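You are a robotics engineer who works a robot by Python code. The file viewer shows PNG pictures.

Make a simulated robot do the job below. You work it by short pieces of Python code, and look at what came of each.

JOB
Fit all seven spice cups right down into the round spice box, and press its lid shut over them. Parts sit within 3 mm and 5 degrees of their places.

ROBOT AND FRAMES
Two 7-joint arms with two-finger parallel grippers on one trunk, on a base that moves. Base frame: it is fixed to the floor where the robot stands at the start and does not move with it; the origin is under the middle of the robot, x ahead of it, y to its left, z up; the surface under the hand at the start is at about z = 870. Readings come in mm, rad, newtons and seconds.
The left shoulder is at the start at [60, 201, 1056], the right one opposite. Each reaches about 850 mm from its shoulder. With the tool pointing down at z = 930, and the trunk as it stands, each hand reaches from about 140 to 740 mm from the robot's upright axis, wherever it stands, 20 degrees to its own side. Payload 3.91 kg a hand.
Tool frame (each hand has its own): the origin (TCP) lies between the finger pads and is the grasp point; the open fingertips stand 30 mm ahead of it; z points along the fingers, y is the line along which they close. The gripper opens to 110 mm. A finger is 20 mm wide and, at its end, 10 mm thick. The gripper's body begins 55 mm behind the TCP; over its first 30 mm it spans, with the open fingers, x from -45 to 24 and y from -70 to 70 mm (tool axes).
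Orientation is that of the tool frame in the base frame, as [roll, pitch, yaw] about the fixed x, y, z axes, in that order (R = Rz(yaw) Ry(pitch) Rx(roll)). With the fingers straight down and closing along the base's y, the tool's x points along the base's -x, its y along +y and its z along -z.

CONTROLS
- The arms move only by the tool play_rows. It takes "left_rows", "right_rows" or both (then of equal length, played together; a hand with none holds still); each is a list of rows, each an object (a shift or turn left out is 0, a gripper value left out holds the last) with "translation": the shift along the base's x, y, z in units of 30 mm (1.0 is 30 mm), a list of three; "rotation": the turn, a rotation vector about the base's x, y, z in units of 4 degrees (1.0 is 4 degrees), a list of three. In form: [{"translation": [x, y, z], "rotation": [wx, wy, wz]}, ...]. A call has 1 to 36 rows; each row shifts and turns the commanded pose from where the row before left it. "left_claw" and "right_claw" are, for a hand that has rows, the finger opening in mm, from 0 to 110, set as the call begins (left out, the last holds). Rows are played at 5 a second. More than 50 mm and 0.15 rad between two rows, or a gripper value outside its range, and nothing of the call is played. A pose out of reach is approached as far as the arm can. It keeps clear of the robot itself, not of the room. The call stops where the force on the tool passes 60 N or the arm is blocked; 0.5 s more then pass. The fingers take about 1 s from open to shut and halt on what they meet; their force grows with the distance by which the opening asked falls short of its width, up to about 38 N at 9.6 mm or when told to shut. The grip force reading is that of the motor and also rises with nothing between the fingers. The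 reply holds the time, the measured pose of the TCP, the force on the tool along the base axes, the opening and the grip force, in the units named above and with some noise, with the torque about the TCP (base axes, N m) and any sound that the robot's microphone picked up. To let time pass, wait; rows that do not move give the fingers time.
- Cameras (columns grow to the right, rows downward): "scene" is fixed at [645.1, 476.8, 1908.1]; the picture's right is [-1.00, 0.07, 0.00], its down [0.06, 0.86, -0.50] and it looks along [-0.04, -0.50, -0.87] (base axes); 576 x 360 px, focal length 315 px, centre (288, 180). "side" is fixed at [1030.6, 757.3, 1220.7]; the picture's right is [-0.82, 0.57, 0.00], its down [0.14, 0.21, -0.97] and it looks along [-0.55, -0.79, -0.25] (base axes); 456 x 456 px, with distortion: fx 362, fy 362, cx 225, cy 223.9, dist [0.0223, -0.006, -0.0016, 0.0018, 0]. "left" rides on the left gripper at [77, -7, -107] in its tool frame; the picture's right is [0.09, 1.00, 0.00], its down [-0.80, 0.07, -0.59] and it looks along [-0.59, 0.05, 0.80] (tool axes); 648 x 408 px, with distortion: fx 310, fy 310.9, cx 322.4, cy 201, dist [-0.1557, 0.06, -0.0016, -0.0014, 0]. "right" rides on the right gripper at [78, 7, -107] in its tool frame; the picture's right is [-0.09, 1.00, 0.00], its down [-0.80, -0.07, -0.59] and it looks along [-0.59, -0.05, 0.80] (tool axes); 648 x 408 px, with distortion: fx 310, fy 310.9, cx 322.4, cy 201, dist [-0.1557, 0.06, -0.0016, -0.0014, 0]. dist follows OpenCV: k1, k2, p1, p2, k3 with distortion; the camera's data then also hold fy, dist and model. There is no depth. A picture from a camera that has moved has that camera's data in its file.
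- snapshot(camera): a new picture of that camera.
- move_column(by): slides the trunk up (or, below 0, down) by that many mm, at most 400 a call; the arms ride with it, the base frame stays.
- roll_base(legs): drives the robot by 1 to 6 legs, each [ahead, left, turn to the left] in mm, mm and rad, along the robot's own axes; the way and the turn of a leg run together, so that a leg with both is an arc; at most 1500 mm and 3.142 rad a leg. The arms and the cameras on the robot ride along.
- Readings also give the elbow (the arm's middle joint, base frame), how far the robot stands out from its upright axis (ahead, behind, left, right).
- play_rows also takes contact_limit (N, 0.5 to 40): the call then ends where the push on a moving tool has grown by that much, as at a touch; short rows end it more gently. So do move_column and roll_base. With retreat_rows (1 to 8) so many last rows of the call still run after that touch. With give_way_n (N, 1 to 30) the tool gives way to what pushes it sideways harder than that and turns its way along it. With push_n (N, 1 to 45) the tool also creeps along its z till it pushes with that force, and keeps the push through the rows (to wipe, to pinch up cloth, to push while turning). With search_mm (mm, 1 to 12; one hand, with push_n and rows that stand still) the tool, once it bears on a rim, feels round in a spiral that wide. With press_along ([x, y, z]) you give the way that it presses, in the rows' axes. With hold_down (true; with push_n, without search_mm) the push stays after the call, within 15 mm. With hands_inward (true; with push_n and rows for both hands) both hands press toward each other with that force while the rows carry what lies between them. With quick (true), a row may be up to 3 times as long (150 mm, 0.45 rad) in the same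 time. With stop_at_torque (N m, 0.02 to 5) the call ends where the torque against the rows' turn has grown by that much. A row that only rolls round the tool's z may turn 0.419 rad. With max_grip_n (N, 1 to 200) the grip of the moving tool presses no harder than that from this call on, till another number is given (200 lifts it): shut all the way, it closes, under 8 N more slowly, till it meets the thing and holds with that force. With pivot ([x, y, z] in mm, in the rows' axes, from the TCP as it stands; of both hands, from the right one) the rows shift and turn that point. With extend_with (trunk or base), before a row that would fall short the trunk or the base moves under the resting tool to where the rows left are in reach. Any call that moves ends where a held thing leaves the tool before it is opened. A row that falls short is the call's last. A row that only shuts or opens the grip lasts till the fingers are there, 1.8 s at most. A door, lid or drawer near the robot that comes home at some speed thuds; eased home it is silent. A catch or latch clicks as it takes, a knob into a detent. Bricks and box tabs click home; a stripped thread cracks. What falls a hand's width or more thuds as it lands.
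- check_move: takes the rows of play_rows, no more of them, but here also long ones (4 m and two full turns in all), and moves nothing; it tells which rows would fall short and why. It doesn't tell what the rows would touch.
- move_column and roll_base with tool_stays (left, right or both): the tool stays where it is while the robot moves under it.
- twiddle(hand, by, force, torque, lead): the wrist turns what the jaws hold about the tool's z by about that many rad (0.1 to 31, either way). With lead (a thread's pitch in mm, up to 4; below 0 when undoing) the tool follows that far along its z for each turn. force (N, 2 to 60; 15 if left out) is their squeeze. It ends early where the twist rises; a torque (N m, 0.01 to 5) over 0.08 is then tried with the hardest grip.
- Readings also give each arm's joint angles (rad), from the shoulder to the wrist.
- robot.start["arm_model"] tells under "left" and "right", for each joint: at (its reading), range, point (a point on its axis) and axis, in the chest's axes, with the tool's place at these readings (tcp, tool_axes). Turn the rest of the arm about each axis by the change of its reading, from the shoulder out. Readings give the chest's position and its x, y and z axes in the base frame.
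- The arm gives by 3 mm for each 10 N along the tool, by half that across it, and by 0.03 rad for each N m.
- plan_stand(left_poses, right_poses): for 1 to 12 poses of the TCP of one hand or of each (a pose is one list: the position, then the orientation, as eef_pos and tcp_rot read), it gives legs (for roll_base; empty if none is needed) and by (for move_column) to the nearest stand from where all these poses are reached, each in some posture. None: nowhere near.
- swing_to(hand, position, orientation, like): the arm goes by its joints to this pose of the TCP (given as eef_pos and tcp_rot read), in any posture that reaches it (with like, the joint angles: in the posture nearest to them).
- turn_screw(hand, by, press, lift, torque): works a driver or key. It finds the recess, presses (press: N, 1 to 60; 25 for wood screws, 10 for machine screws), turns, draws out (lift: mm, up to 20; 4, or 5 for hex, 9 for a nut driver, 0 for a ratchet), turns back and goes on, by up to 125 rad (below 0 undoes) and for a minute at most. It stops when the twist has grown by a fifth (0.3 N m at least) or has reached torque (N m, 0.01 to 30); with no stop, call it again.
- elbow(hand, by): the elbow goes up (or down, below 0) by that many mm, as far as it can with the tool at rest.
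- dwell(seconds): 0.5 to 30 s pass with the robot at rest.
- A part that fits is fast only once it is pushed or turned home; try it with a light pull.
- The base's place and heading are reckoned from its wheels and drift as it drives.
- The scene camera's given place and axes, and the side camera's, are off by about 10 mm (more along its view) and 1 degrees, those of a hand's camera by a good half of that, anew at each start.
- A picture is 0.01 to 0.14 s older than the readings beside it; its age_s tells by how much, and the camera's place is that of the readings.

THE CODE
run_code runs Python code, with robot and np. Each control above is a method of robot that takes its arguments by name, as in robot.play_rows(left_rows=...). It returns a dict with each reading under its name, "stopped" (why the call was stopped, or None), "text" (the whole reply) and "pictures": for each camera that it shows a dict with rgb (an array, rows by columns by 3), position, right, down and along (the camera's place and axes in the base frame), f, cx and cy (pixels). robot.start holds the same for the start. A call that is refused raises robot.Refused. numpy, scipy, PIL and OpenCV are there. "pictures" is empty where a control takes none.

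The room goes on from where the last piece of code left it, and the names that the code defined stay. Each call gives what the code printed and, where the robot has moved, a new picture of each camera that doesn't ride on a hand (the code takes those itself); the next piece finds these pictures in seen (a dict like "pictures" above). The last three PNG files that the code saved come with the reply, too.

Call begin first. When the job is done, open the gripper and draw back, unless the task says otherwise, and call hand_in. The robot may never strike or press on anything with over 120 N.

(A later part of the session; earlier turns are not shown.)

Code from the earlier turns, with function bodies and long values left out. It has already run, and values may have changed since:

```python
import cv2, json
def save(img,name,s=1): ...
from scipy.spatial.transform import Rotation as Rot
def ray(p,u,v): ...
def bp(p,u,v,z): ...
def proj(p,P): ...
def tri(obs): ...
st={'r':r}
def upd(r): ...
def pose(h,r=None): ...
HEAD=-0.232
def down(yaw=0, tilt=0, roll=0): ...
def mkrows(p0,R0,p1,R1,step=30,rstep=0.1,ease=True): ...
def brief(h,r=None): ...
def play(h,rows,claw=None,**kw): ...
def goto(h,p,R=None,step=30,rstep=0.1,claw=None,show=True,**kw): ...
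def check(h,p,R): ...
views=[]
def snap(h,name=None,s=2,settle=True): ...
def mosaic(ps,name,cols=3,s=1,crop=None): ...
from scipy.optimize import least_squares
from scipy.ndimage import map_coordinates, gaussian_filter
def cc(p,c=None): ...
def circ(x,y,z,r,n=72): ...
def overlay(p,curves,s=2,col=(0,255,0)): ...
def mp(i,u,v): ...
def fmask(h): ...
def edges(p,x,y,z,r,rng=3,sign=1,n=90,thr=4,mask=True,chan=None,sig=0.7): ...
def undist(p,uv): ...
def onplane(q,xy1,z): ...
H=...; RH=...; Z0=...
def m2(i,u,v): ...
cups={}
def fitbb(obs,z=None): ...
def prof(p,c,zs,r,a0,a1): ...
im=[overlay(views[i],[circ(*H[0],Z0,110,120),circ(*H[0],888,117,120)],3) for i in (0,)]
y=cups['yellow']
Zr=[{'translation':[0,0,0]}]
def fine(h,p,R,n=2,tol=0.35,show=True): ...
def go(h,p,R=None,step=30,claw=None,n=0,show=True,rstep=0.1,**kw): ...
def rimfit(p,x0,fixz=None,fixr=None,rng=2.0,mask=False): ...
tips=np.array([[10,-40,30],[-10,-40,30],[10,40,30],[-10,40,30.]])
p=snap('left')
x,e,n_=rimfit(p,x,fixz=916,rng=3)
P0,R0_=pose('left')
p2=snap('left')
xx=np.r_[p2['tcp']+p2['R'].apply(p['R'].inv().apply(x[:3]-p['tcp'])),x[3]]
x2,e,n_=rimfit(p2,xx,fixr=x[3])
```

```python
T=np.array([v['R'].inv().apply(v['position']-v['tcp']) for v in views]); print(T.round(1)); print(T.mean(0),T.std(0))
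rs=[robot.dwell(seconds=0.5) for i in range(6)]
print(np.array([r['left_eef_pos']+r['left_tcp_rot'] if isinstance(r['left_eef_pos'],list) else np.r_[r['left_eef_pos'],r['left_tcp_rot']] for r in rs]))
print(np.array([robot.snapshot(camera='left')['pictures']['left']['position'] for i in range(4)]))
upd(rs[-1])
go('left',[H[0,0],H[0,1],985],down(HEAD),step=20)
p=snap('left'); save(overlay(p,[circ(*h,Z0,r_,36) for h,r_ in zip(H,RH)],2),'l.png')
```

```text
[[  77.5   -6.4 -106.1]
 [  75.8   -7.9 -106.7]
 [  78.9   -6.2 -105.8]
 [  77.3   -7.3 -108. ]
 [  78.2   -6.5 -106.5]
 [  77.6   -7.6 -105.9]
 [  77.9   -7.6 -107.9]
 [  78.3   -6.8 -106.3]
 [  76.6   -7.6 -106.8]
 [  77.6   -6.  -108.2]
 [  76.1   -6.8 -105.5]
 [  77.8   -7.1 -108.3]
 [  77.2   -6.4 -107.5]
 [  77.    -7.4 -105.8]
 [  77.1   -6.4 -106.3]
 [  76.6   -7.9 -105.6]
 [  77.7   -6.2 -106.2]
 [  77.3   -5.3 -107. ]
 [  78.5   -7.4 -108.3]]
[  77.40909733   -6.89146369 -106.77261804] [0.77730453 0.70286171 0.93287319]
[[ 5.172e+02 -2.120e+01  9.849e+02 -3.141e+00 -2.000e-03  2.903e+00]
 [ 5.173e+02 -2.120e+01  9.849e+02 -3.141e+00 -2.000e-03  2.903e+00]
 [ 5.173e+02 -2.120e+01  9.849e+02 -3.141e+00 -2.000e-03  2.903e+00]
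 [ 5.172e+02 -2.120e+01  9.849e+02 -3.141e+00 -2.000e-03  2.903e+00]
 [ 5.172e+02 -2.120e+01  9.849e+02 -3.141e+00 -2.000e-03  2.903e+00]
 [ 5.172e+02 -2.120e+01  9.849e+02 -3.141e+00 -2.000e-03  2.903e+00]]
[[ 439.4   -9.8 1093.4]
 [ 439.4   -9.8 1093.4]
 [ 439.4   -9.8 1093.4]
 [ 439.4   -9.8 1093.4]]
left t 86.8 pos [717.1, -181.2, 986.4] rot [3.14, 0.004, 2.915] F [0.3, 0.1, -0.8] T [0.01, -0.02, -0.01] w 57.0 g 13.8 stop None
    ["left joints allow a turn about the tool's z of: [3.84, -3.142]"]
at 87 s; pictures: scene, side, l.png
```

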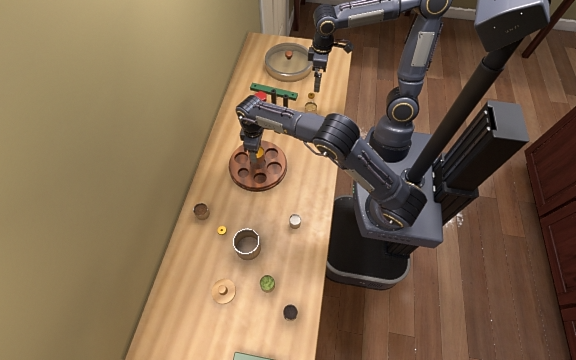

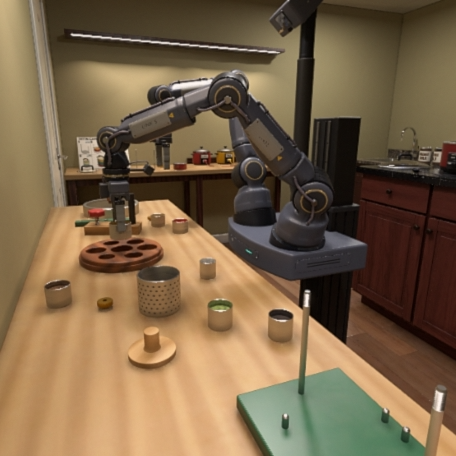

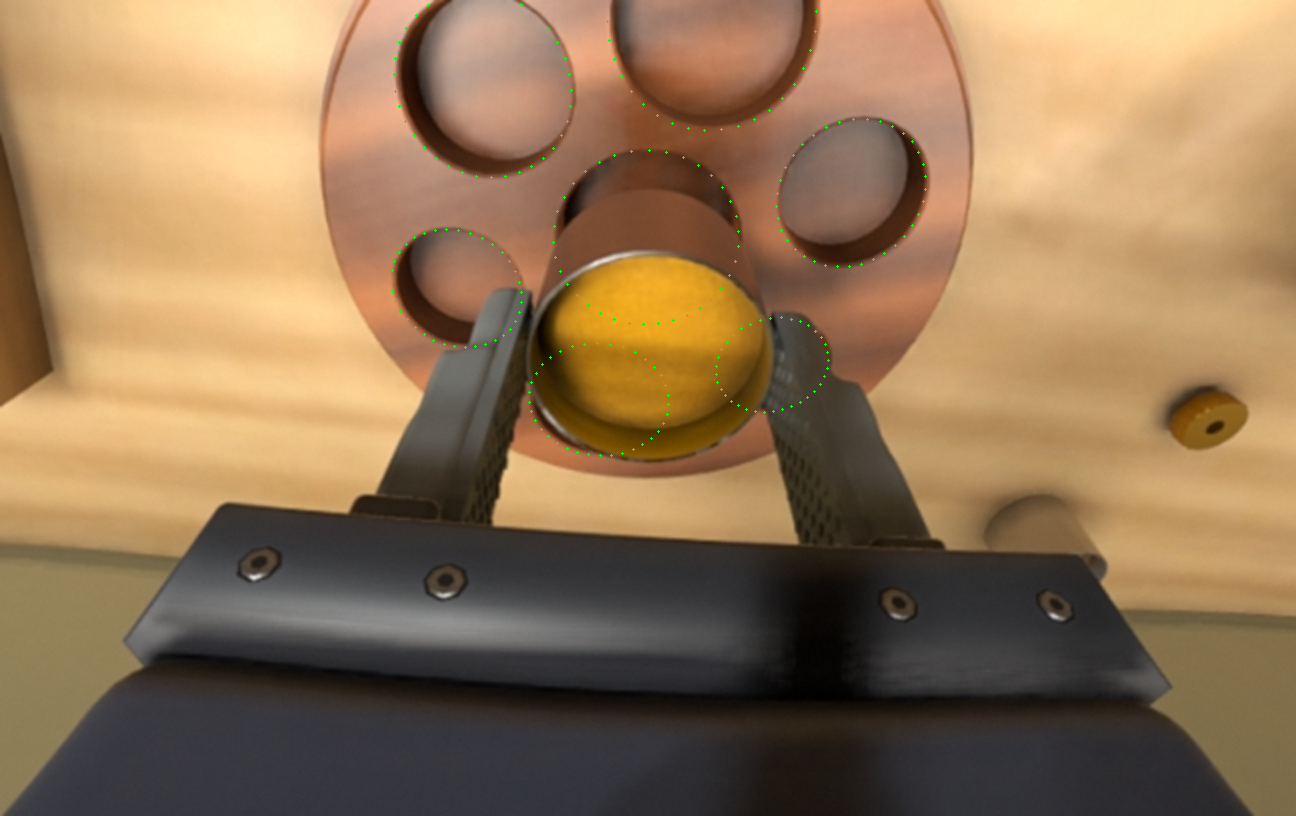

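```python
def camR(p):
    M=np.array([p['right'],p['down'],p['along']]).T; return Rot.from_matrix(M)
mount={}
def setmount(h):
    vs=[v for v in views if v['hand']==h]
    mount[h]=(np.mean([v['R'].inv().apply(v['position']-v['tcp']) for v in vs],0),Rot.concatenate([v['R'].inv()*camR(v) for v in vs]).mean())
setmount('left')
print(np.std([(mount['left'][1].inv()*v['R'].inv()*camR(v)).as_rotvec() for v in views],0))
def toolof(p):
    t_,Rm=mount[p['hand']]; R=camR(p)*Rm.inv(); return p['position']-R.apply(t_),R
def hull(m,q,P,grow=3):
    uv=proj(q,P); h=cv2.convexHull(np.round(uv).astype(np.int32)); cv2.fillPoly(m,[h],0); cv2.polylines(m,[h],True,0,grow*2)
placed={}
HC=46
def dynmask(p,cyl=()):
    m=np.ones((408,648),np.uint8); q=cc(p); P0,R=toolof(p); w=p['w']
    for s in (-1,1):
        hull(m,q,P0+R.apply([[x,s*y,z] for x in(-12,12) for y,z in ((w/2-1,30),(w/2+11,30),(w/2-1,-50),(w/2+22,-50),(w/2+18,0))]))
    poly=[(0,240),(110,244),(330,262),(648,272),(648,408),(0,408)] if p['hand']=='left' else [(0,268),(130,266),(330,258),(560,238),(648,236),(648,408),(0,408)]
    cv2.fillPoly(m,[np.array(poly,np.int32)],0)
    for x,y,z,r in cyl: hull(m,q,np.vstack([circ(x,y,z,r+1,24),circ(x,y,z-HC,r+1,24)]))
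    return m
RP=108.0
def boxH(b,H0=None):
    H0=H if H0 is None else H0
    c,s=np.cos(b[3]),np.sin(b[3]); return H0[0]+b[:2]+(H0-H0[0])@np.array([[c,s],[-s,c]])
def boxfit(p,cyl=(),b0=None,skip=(),outer=True,fixz=False):
    b=np.zeros(4) if b0 is None else np.array(b0,float); q=cc(p)
    cyl=list(cyl)+[(H[j,0],H[j,1],Z0+30,RH[j]-1) for j in placed]
    m=dynmask(p,cyl)
    for rng in (4,2.5,1.5):
        Hh=boxH(b); E=[]
        for j in range(7):
            if j in skip or j in placed: continue
            e=edges(p,*Hh[j],Z0+b[2],RH[j],rng,1,thr=5,mask=m)
            if len(e): E.append((j,undist(p,e),RH[j]))
        if outer:
            e=edges(p,*Hh[0],Z0+b[2],RP,rng,1,n=240,thr=12,mask=m,chan=[0,1,0])
            if len(e):
                xy=undist(p,e); X=onplane(q,xy,Z0)[:,:2]; k=((X-Hh[0])*(X-q['position'][:2])).sum(1)/RP>25
                if k.sum(): E.append((0,xy[k],RP))
        def res(b):
            Hh=boxH(b)
            return np.r_[np.concatenate([np.linalg.norm(onplane(q,xy,Z0+b[2])[:,:2]-Hh[j],axis=1)-r for j,xy,r in E]),b[2]*(30 if fixz else 0.3),b[3]*20]
        s=least_squares(res,b,loss='soft_l1',f_scale=0.3); b=s.x
    return b,np.median(np.abs(s.fun)),len(s.fun)
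# outer radius of the plate
rr=[]
for v in views[:10]:
    b,e,n_=boxfit(v,outer=False); Hh=boxH(b); q=cc(v)
    e_=edges(v,*Hh[0],Z0+b[2],108,4,1,n=240,thr=12,mask=dynmask(v),chan=[0,1,0]); X=onplane(q,undist(v,e_),Z0+b[2])[:,:2]
    k=((X-Hh[0])*(X-q['position'][:2])).sum(1)/108>25
    d=np.linalg.norm(X[k]-Hh[0],axis=1); rr+=list(d); print(b.round(3),round(e,2),n_,np.median(d).round(2),k.sum())
RP=np.median(rr); print(RP)
for v in views[-3:]:
    P0,R=toolof(v); x0=np.r_[P0+R.apply([-1,1,9.5]),28.5]
    x,e,n_=rimfit(v,x0,fixr=28.45,rng=2.5); print(R.inv().apply(x[:3]-P0).round(2),e,n_)
b,e,n_=boxfit(p,[x]); print(b,e,n_,boxH(b)[0],x,R.apply([0,0,1]))
```

```text
[0.00130685 0.00150482 0.00135557]
[-0.183  0.497 -0.281 -0.001] 0.18 608 105.41 60
[ 0.773  0.024  0.01  -0.001] 0.24 496 105.81 66
[-0.406  0.185 -1.294  0.   ] 0.19 564 106.85 63
[-0.042  0.605  0.657  0.001] 0.22 556 105.97 79
[ 0.271 -0.669 -1.007  0.002] 0.23 477 105.69 63
[-0.004 -0.205  0.364  0.002] 0.18 592 105.41 89
[ 1.081e+00 -2.880e-01  6.300e-02 -1.000e-03] 0.21 558 105.67 70
[-0.116  0.909 -0.321 -0.001] 0.22 544 105.57 70
[0.014 0.128 0.104 0.001] 0.26 499 105.72 77
[ 1.920e-01 -1.750e-01  1.242e+00 -1.000e-03] 0.28 545 105.48 103
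105.5695307229873
[-1.    0.77 10.05] 0.07437822289769613 95
[-1.    0.82 10.12] 0.08539387825062583 103
[-2.59  0.78 11.39] 0.07526905442230891 105
[-0.28180392  0.90436428 -1.02964218  0.00245621] 0.1983871482019417 423 [ 717.20040741 -180.35719439] [ 718.82606241 -181.17865233  973.76344726   28.44997054] [ 0.00359858  0.00157414 -0.99999229]
at 87 s; pictures: none, as the robot has not moved
```

```python
def rel(h,d,step=30,w=None,claw=None,still=2,show=True,**kw):
    d=np.array(d,float); R1=Rot.identity() if w is None else Rot.from_rotvec(w)
    r=play(h,mkrows(np.zeros(3),Rot.identity(),d,R1,step)+Zr*still,claw,**kw)
    if show or r['stopped']: brief(h)
    return r
BOX=np.zeros(4)
def measure(h,held,j,name=None):
    # held: rim centre in tool frame, radius
    p=snap(h,settle=False); P0,R=toolof(p)
    rim=P0+R.apply(held[:3]); bot=P0+R.apply(np.array(held[:3])+[0,0,HC])
    b,e,n_=boxfit(p,[np.r_[rim,held[3]]],b0=BOX)
    Hh=boxH(b); d=np.r_[Hh[j]-bot[:2],Z0+b[2]-bot[2]]
    print('box',b.round(3),round(e,2),n_,'move by',d.round(2),'axis',R.apply([0,0,1]).round(4))
    if name: save(overlay(p,[circ(*hh,Z0+b[2],r_,36) for hh,r_ in zip(Hh,RH)]+[circ(*rim,held[3]),circ(*bot,held[3],36),circ(*Hh[0],Z0+b[2],RP,120)],3)[0:800,400:1550],name)
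    return d
held=np.array([-1,0.8,10.1,28.5])
d=measure('left',held,0)
rel('left',d+[0,0,6],step=10)
d=measure('left',held,0)
rel('left',[d[0],d[1],0])
d=measure('left',held,0,'l.png')
```

```text
box [-0.293  0.903 -1.023  0.002] 0.19 420 move by [ -0.25   0.37 -27.3 ] axis [ 0.0036  0.0016 -1.    ]
left t 88.8 pos [717.7, -181.4, 964.5] rot [3.14, 0.004, 2.915] F [0.1, 0.7, -0.8] T [-0.02, -0.02, 0.0] w 57.0 g 14.0 stop None
    ["left joints allow a turn about the tool's z of: [3.84, -3.142]"]
box [1.446 0.415 0.524 0.003] 0.2 430 move by [-0.56  0.03 -6.4 ] axis [ 0.0044  0.0029 -1.    ]
left t 89.5 pos [716.4, -179.7, 964.6] rot [3.14, 0.004, 2.915] F [0.2, -0.9, -0.8] T [-0.01, 0.0, -0.01] w 57.0 g 14.4 stop None
    ["left joints allow a turn about the tool's z of: [3.84, -3.142]"]
box [ 1.204  1.111 -1.246  0.003] 0.16 421 move by [ 0.43 -0.12 -6.61] axis [ 0.0036  0.0031 -1.    ]
at 90 s; pictures: scene, side, l.png
```

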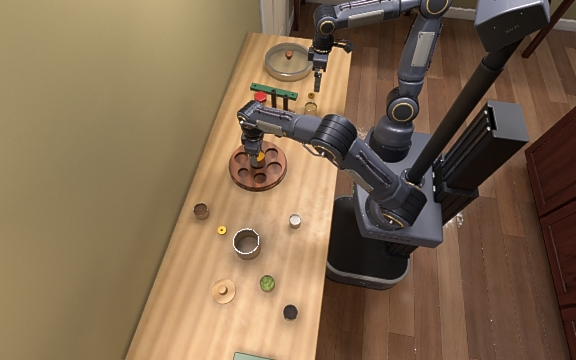

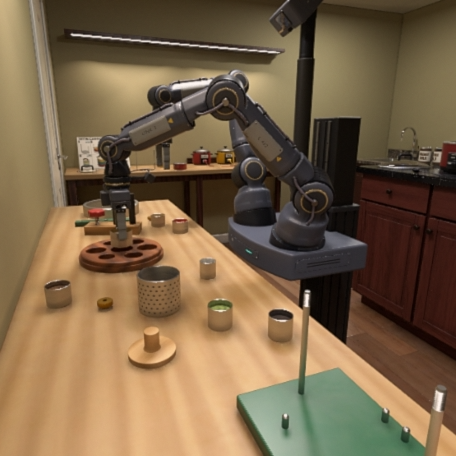

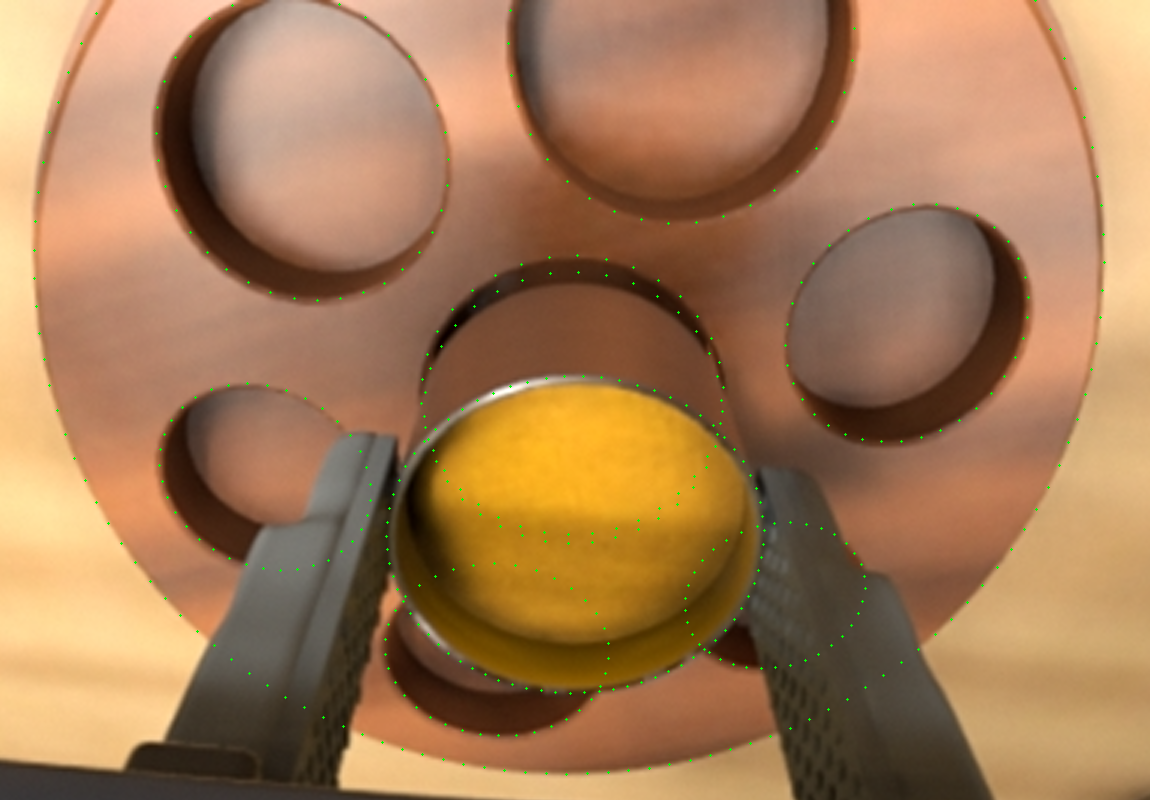

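```python
HC=40.5
rel('left',[0,0,-18],step=3,contact_limit=4)
d=measure('left',held,0)
if not st['r']['stopped']:
    rel('left',[0,0,-14],step=1.5,contact_limit=4)
d=measure('left',held,0,'l.png')
```

```text
left t 91.7 pos [718.0, -181.0, 946.5] rot [3.14, 0.004, 2.915] F [0.1, -0.6, -0.9] T [0.02, 0.04, -0.01] w 57.0 g 13.3 stop None
    ["left joints allow a turn about the tool's z of: [3.84, -3.142]"]
box [ 2.393e+00  3.520e-01 -1.149e+00  2.000e-03] 0.19 353 move by [0.04 0.28 5.59] axis [ 0.0049  0.0029 -1.    ]
left t 94.6 pos [716.5, -181.1, 935.7] rot [3.14, 0.004, 2.915] F [0.3, 0.1, -0.1] T [-0.04, -0.05, 0.03] w 57.0 g 14.0 stop stopped in row 12 (left hand): the force on the tool changed by as much as was asked; the commanded pose now lies on the row's line, as far along as the tool got
    ["left joints allow a turn about the tool's z of: [3.84, -3.142]", "stopped in row 12 (left hand): the force on the tool changed by as much as was asked; the commanded pose now lies on the row's line, as far along as the tool got"]
box [ 2.569  0.247 -1.735 -0.   ] 0.19 324 move by [ 0.2   0.29 16.43] axis [ 0.007   0.0021 -1.    ]
at 95 s; pictures: scene, side, l.png
```

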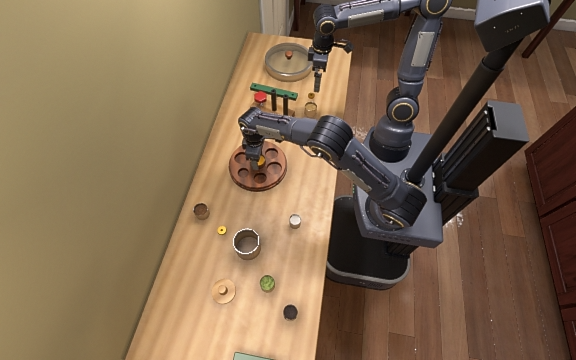

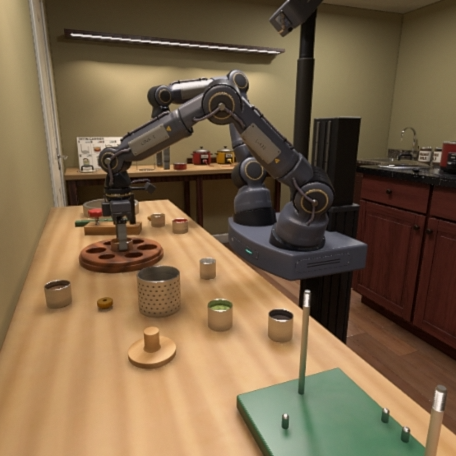

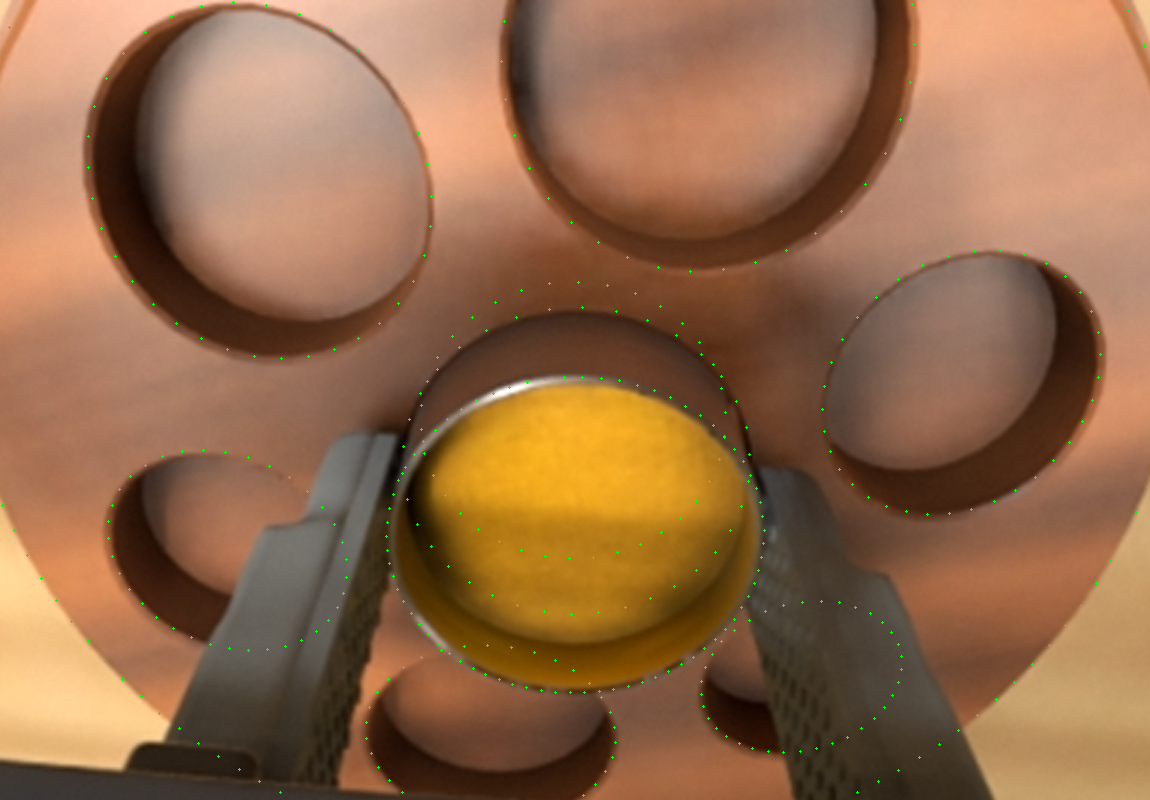

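```python
play('left',Zr*6,claw=68); brief('left')
rel('left',[0,0,35],step=10)
placed[0]='yellow'
p=snap('left'); b,e,n_=boxfit(p); print(b,e,n_)
x,e,n_=rimfit(p,np.r_[boxH(b)[0],Z0+b[2]+24,28.5],fixr=28.45); print(x,e,x[:2]-boxH(b)[0],x[2]-Z0-b[2])
save(overlay(p,[circ(*x)],2),'l.png')
go('left',[640,60,1020],down(HEAD),step=40)
g=cups['green']
go('left',[g[0],g[1],1020],down(HEAD),step=40,claw=70)
go('left',[g[0],g[1],965],down(HEAD),step=20)
p=snap('left'); x,e,n_=rimfit(p,[g[0],g[1],916,22.5],fixz=916,rng=3); print(x,e,n_)
save(overlay(p,[circ(*x)],2),'l2.png')
```

```text
left t 96.3 pos [716.4, -180.8, 936.0] rot [3.14, 0.003, 2.915] F [-0.1, 0.1, 0.0] T [0.02, -0.04, -0.01] w 68.1 g 0.0 stop None
    ["left joints allow a turn about the tool's z of: [3.84, -3.142]"]
left t 98.0 pos [716.4, -181.3, 970.5] rot [3.14, 0.003, 2.915] F [-0.2, -0.1, -0.1] T [-0.03, -0.03, 0.02] w 68.1 g 0.1 stop None
    ["left joints allow a turn about the tool's z of: [3.84, -3.142]"]
[ 1.14776778  1.32307092 -0.89203226  0.0016211 ] 0.1647410302982255 472
[ 720.10825497 -179.86328641  923.32399803   28.44996039] 0.10943401281408427 [1.47827585 0.07520133] 21.43892566104536
left t 100.8 pos [640.2, 61.2, 1018.8] rot [3.141, 0.004, 2.903] F [0.9, 0.2, -1.0] T [0.0, 0.01, 0.0] w 68.1 g 0.0 stop None
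    ["left joints allow a turn about the tool's z of: [3.316, -4.189]"]
left t 103.6 pos [694.0, 267.0, 1021.8] rot [3.139, 0.0, 2.911] F [-0.1, -0.7, -0.7] T [-0.04, -0.03, 0.0] w 69.9 g 0.0 stop None
    ["left joints allow a turn about the tool's z of: [2.618, -4.363]"]
left t 105.1 pos [691.1, 270.8, 963.7] rot [3.139, 0.0, 2.911] F [-0.8, 0.6, 0.8] T [-0.01, 0.05, 0.01] w 69.9 g 0.0 stop None
    ["left joints allow a turn about the tool's z of: [2.793, -4.363]"]
[693.34587155 269.79338189 916.00000631  22.45156337] 0.10710503730186005 98
at 106 s; pictures: scene, side, l.png, l2.png
```

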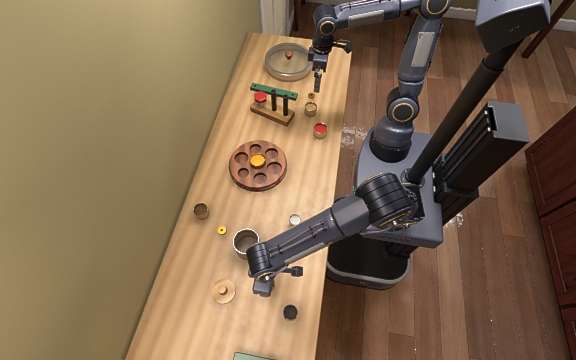

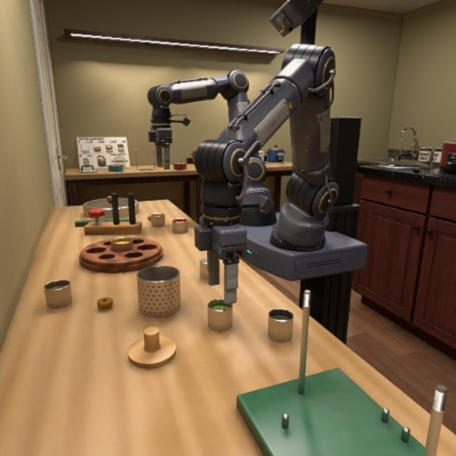

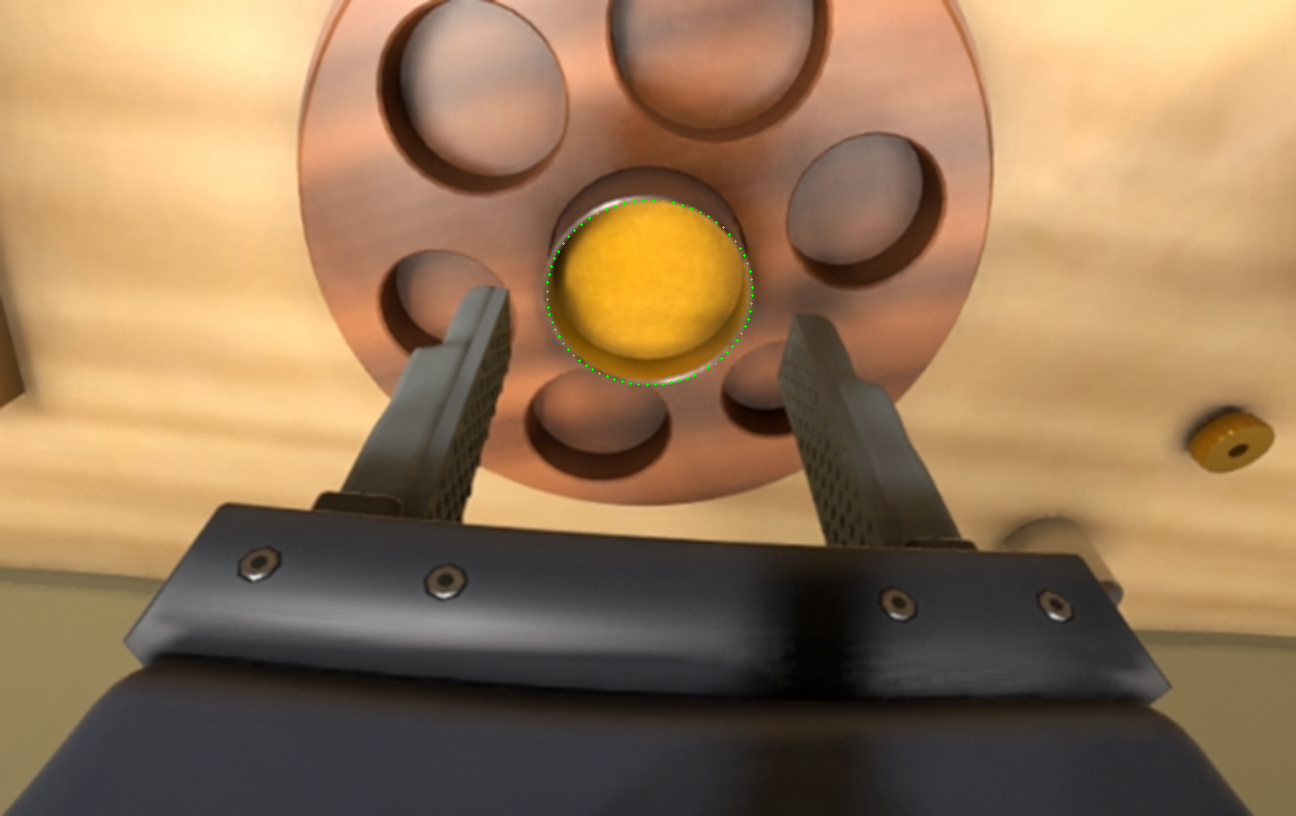

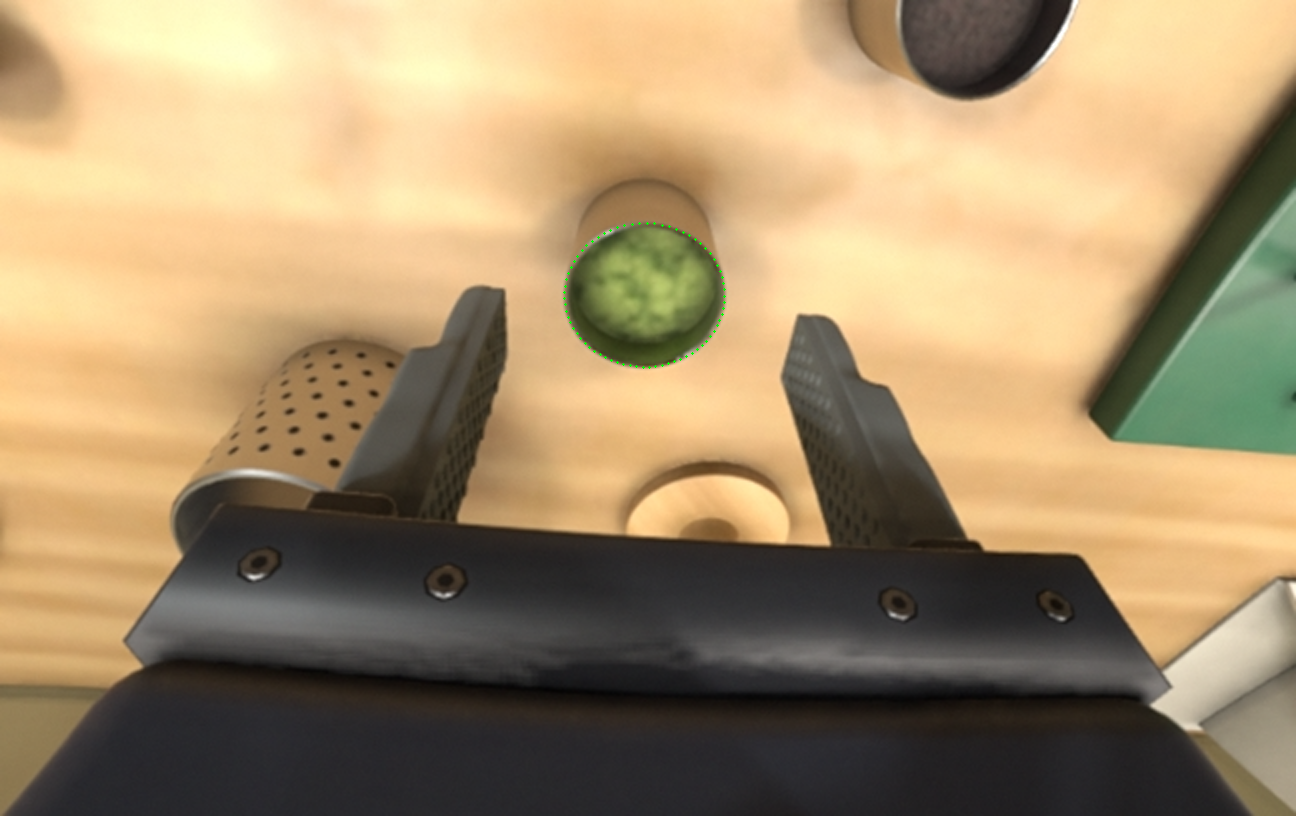

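```python
_b=brief
def brief(h,r=None):
    r=r or st['r']
    print(h,'t',r['t'],'pos',r[h+'_eef_pos'],'rot',r[h+'_tcp_rot'],'F',r[h+'_contact_force'],'T',r[h+'_torque'],'w',r[h+'_width'],'g',r[h+'_gripper_force'],'stop',(r['stopped'] or '')[:90])
    ex=[ln for ln in r['text'].split('\n') if not ln.startswith(('t:','left_','right_','trunk tr','robot x','stands','chest','left joints allow','right joints allow','stopped in row'))]
    if ex: print('   ',ex)
OFF={'left':np.array([-0.3,0.8,10.]),'right':np.array([0,0,10.])}
ZRIM={'left':916,'right':916}
def pick(h,x0,name='l.png',lift=70):
    p=snap(h,settle=False); x,e,n_=rimfit(p,x0,fixz=ZRIM[h],rng=3); P0,R=toolof(p)
    d=x[:3]-(P0+R.apply(OFF[h])); print('cup',x.round(2),round(e,2),n_,'d',d.round(1))
    assert np.linalg.norm(d[:2])<8 and e<0.35 and abs(x[3]-x0[3])<1.5
    r=rel(h,d,step=8,contact_limit=5)
    assert not r['stopped']
    p=snap(h,settle=False); P0,R=toolof(p); x,e,n_=rimfit(p,np.r_[P0+R.apply(OFF[h]),x[3]],fixz=P0[2]-OFF[h][2],rng=3)
    d=x[:3]-(P0+R.apply(OFF[h])); print('cup',x.round(2),round(e,2),n_,'d',d.round(1))
    if np.linalg.norm(d[:2])>0.8: rel(h,[d[0],d[1],0])
    play(h,Zr*8,claw=0,max_grip_n=15); brief(h)
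    p=snap(h,settle=False); P0,R=toolof(p); x,e,n_=rimfit(p,np.r_[P0+R.apply(OFF[h]),x[3]],fixz=P0[2]-OFF[h][2],rng=2.5)
    held=np.r_[R.inv().apply(x[:3]-P0),x[3]]; print('held',held.round(2),round(e,2),n_)
    rel(h,[0,0,lift],step=14)
    p2=snap(h,settle=False); P0,R=toolof(p2); rim=P0+R.apply(held[:3]); bot=P0+R.apply(held[:3]+[0,0,HC])
    x2,e,n_=rimfit(p2,np.r_[rim,held[3]],fixz=rim[2],rng=2); print('held after lift',R.inv().apply(x2[:3]-P0).round(2),x2[3].round(2))
    mosaic([overlay(p,[circ(*x)],2),overlay(p2,[circ(*rim,held[3]),circ(*bot,held[3],36)],2)],name,2,1,(100,560,350,950))
    return held
held=pick('left',[693.3,269.8,916,22.5],lift=100)
```

```text
cup [693.43 269.84 916.    22.42] 0.12 105 d [  3.3  -1.6 -38.8]
left t 107.9 pos [694.6, 269.4, 925.0] rot [3.139, 0.0, 2.911] F [0.8, 1.0, 0.6] T [0.01, -0.03, 0.02] w 69.9 g 0.0 stop 
cup [693.89 269.03 915.33  22.39] 0.04 98 d [-0.7  0.1 -0. ]
left t 111.3 pos [695.0, 268.5, 927.0] rot [-3.139, -0.006, 2.911] F [0.4, 0.1, 0.4] T [0.02, 0.0, 0.0] w 45.0 g 14.8 stop 
held [ 0.81  0.89 10.   22.24] 0.18 109
left t 113.8 pos [695.7, 270.4, 1024.8] rot [-3.139, -0.006, 2.911] F [0.1, -0.7, -1.0] T [0.01, 0.02, 0.01] w 45.0 g 14.3 stop 
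held after lift [ 0.83  0.95 10.  ] 22.24
at 114 s; pictures: scene, side, l.png
```

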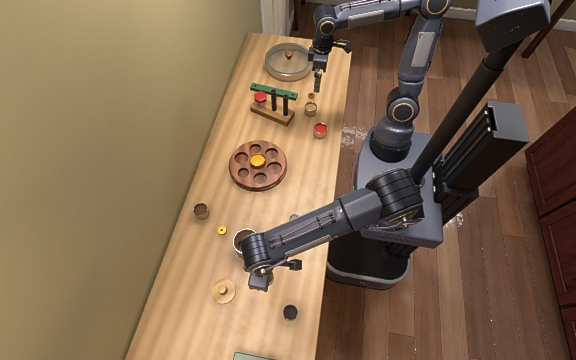

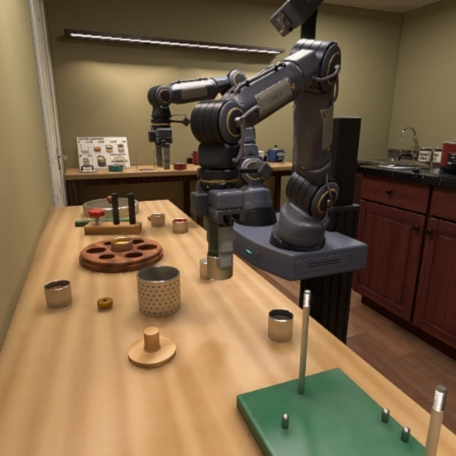

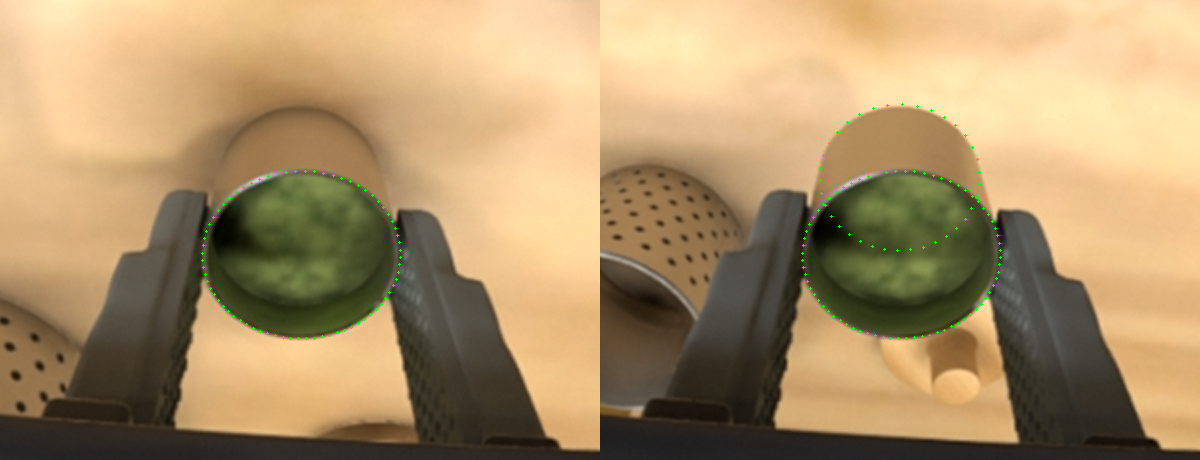

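```python
def hover(h,held,j,yaw,via=(),zc=1000,name='l.png'):
    for P,y_ in via: go(h,P,down(y_),step=30,show=False)
    R=down(yaw); o=R.apply(held[:3])
    go(h,[H[j,0]+BOX[0]-o[0],H[j,1]+BOX[1]-o[1],zc],R,step=25)
    rel(h,[0,0,982-zc],step=10,show=False)
    d=measure(h,held,j)
    assert np.linalg.norm(d[:2])<6
    rel(h,[d[0],d[1],0],show=False)
    r=rel(h,[0,0,d[2]+5],step=5,contact_limit=4)
    for i in range(3):
        d=measure(h,held,j,name)
        if np.linalg.norm(d[:2])<0.5: break
        rel(h,[d[0]*.9,d[1]*.9,0],show=False)
    return d
def insert(h,held,j,d,name='l2.png'):
    r=rel(h,[0,0,d[2]-12],step=2.5,contact_limit=4)
    if not r['stopped']: r=rel(h,[0,0,-8],step=1.0,contact_limit=4)
    return measure(h,held,j,name)
d=hover('left',held,2,1.15,via=[([650,80,1025],0.3)])
```

```text
left t 119.7 pos [713.5, -111.2, 999.4] rot [3.139, 0.009, -1.983] F [0.6, -0.7, -0.9] T [-0.01, 0.01, -0.02] w 45.0 g 14.1 stop 
box [-8.920e-01  3.708e+00 -1.072e+00  1.000e-03] 0.22 304 move by [ -1.5   -0.09 -28.72] axis [ 0.001   0.0111 -0.9999]
left t 123.7 pos [710.6, -112.7, 957.6] rot [3.139, 0.009, -1.983] F [-0.1, -0.1, -0.4] T [-0.01, 0.03, 0.02] w 45.0 g 14.2 stop 
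box [-6.930e-01  2.612e+00 -1.538e+00  2.000e-03] 0.2 276 move by [ 0.16 -0.22 -5.79] axis [ 0.0027  0.0119 -0.9999]
at 124 s; pictures: scene, side, l.png
```

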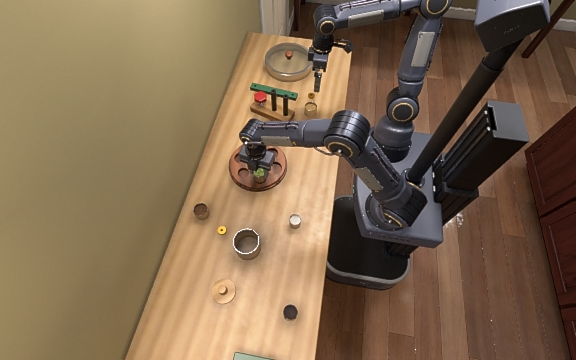

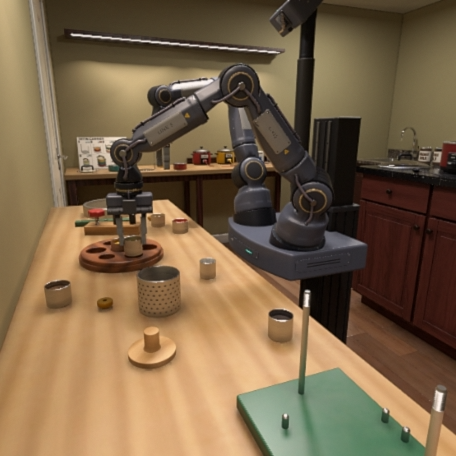

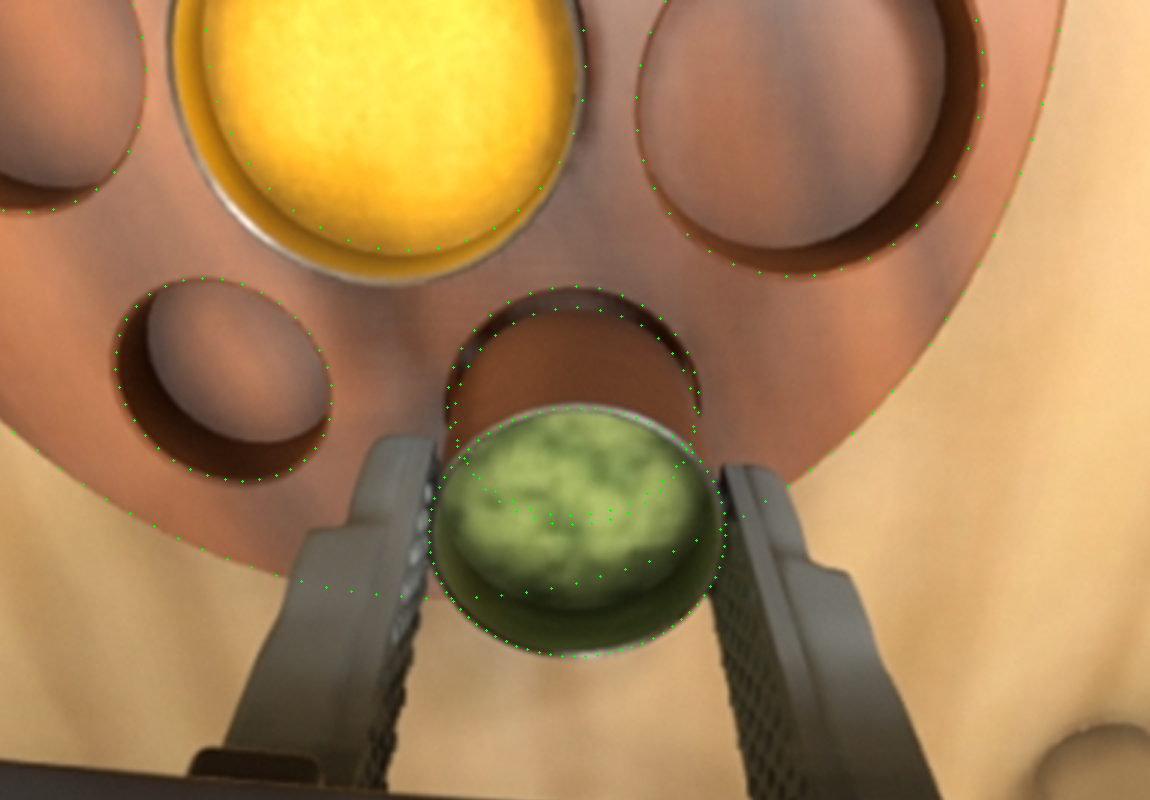

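```python
d=insert('left',held,2,d)
```

```text
left t 126.3 pos [709.3, -110.7, 940.2] rot [3.139, 0.009, -1.983] F [-0.5, 0.2, -0.5] T [0.0, -0.01, -0.02] w 45.0 g 14.3 stop 
left t 128.3 pos [710.1, -112.9, 935.9] rot [3.139, 0.009, -1.983] F [-0.1, 0.3, -0.9] T [-0.02, 0.01, 0.03] w 45.0 g 14.0 stop stopped in row 7 (left hand): the force on the tool changed by as much as was asked; the c
box [-1.699  2.171 -0.774  0.004] 0.13 230 move by [-0.23  0.09 15.02] axis [ 5.000e-04  1.070e-02 -9.999e-01]
at 128 s; pictures: scene, side, l2.png
```

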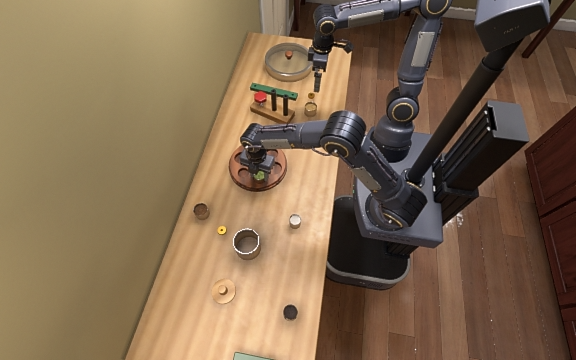

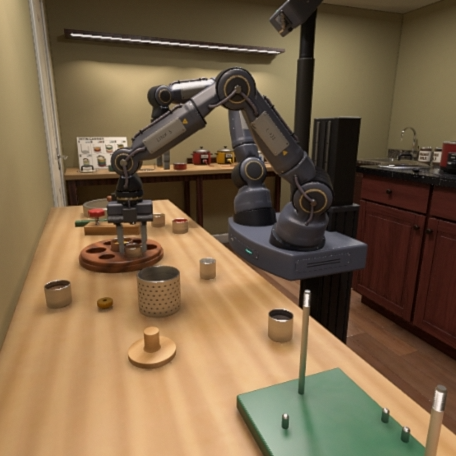

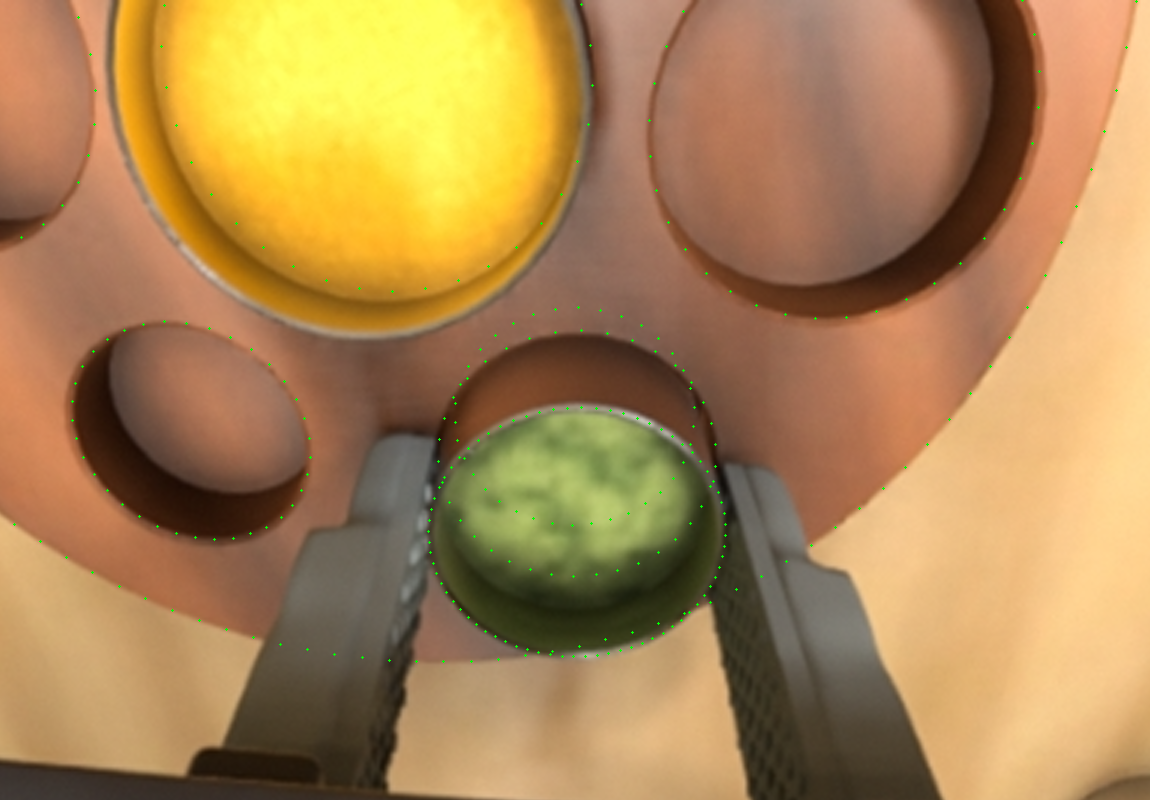

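```python
def release(h,j,nm,extra=7,up=60):
    w=st['r'][h+'_width']; play(h,Zr*6,claw=w+extra); brief(h)
    rel(h,[0,0,30],step=8,contact_limit=4,show=False); rel(h,[0,0,up-30],step=20)
    placed[j]=nm
release('left',2,'green',up=80)
p=snap('left','l.png')
Rb=down(-0.13,0.2); b_=cups['brown']
print(check('left',[b_[0],b_[1],925],Rb))
go('left',[820,-40,1020],down(0.2,0.1),claw=72)
go('left',[b_[0]-5,b_[1],968],Rb,step=20)
p=snap('left'); x,e,n_=rimfit(p,[b_[0],b_[1],916,24],fixz=916,rng=4); print(x,e,n_)
save(overlay(p,[circ(*x)],2),'l2.png')
```

```text
left t 130.0 pos [709.9, -112.8, 935.8] rot [3.134, 0.012, -1.982] F [-0.2, -0.2, -0.7] T [0.01, 0.02, -0.05] w 52.1 g 0.1 stop 
left t 133.7 pos [711.0, -113.5, 1016.3] rot [3.134, 0.012, -1.982] F [0.4, 0.2, 0.5] T [0.06, 0.02, 0.01] w 52.1 g 0.0 stop 
every row is in reach
left t 137.2 pos [819.4, -39.4, 1020.6] rot [-3.136, 0.094, -2.947] F [-0.4, -0.1, -0.3] T [-0.04, -0.02, -0.02] w 72.2 g 0.2 stop 
left t 139.9 pos [911.6, 9.5, 967.9] rot [-3.14, 0.198, 3.016] F [0.4, -0.1, -0.3] T [0.03, -0.01, -0.01] w 72.2 g 0.1 stop 
[919.35717386  10.34047206 916.00001208  23.39553381] 0.2154609833755039 90
at 140 s; pictures: scene, side, l.png, l2.png
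```

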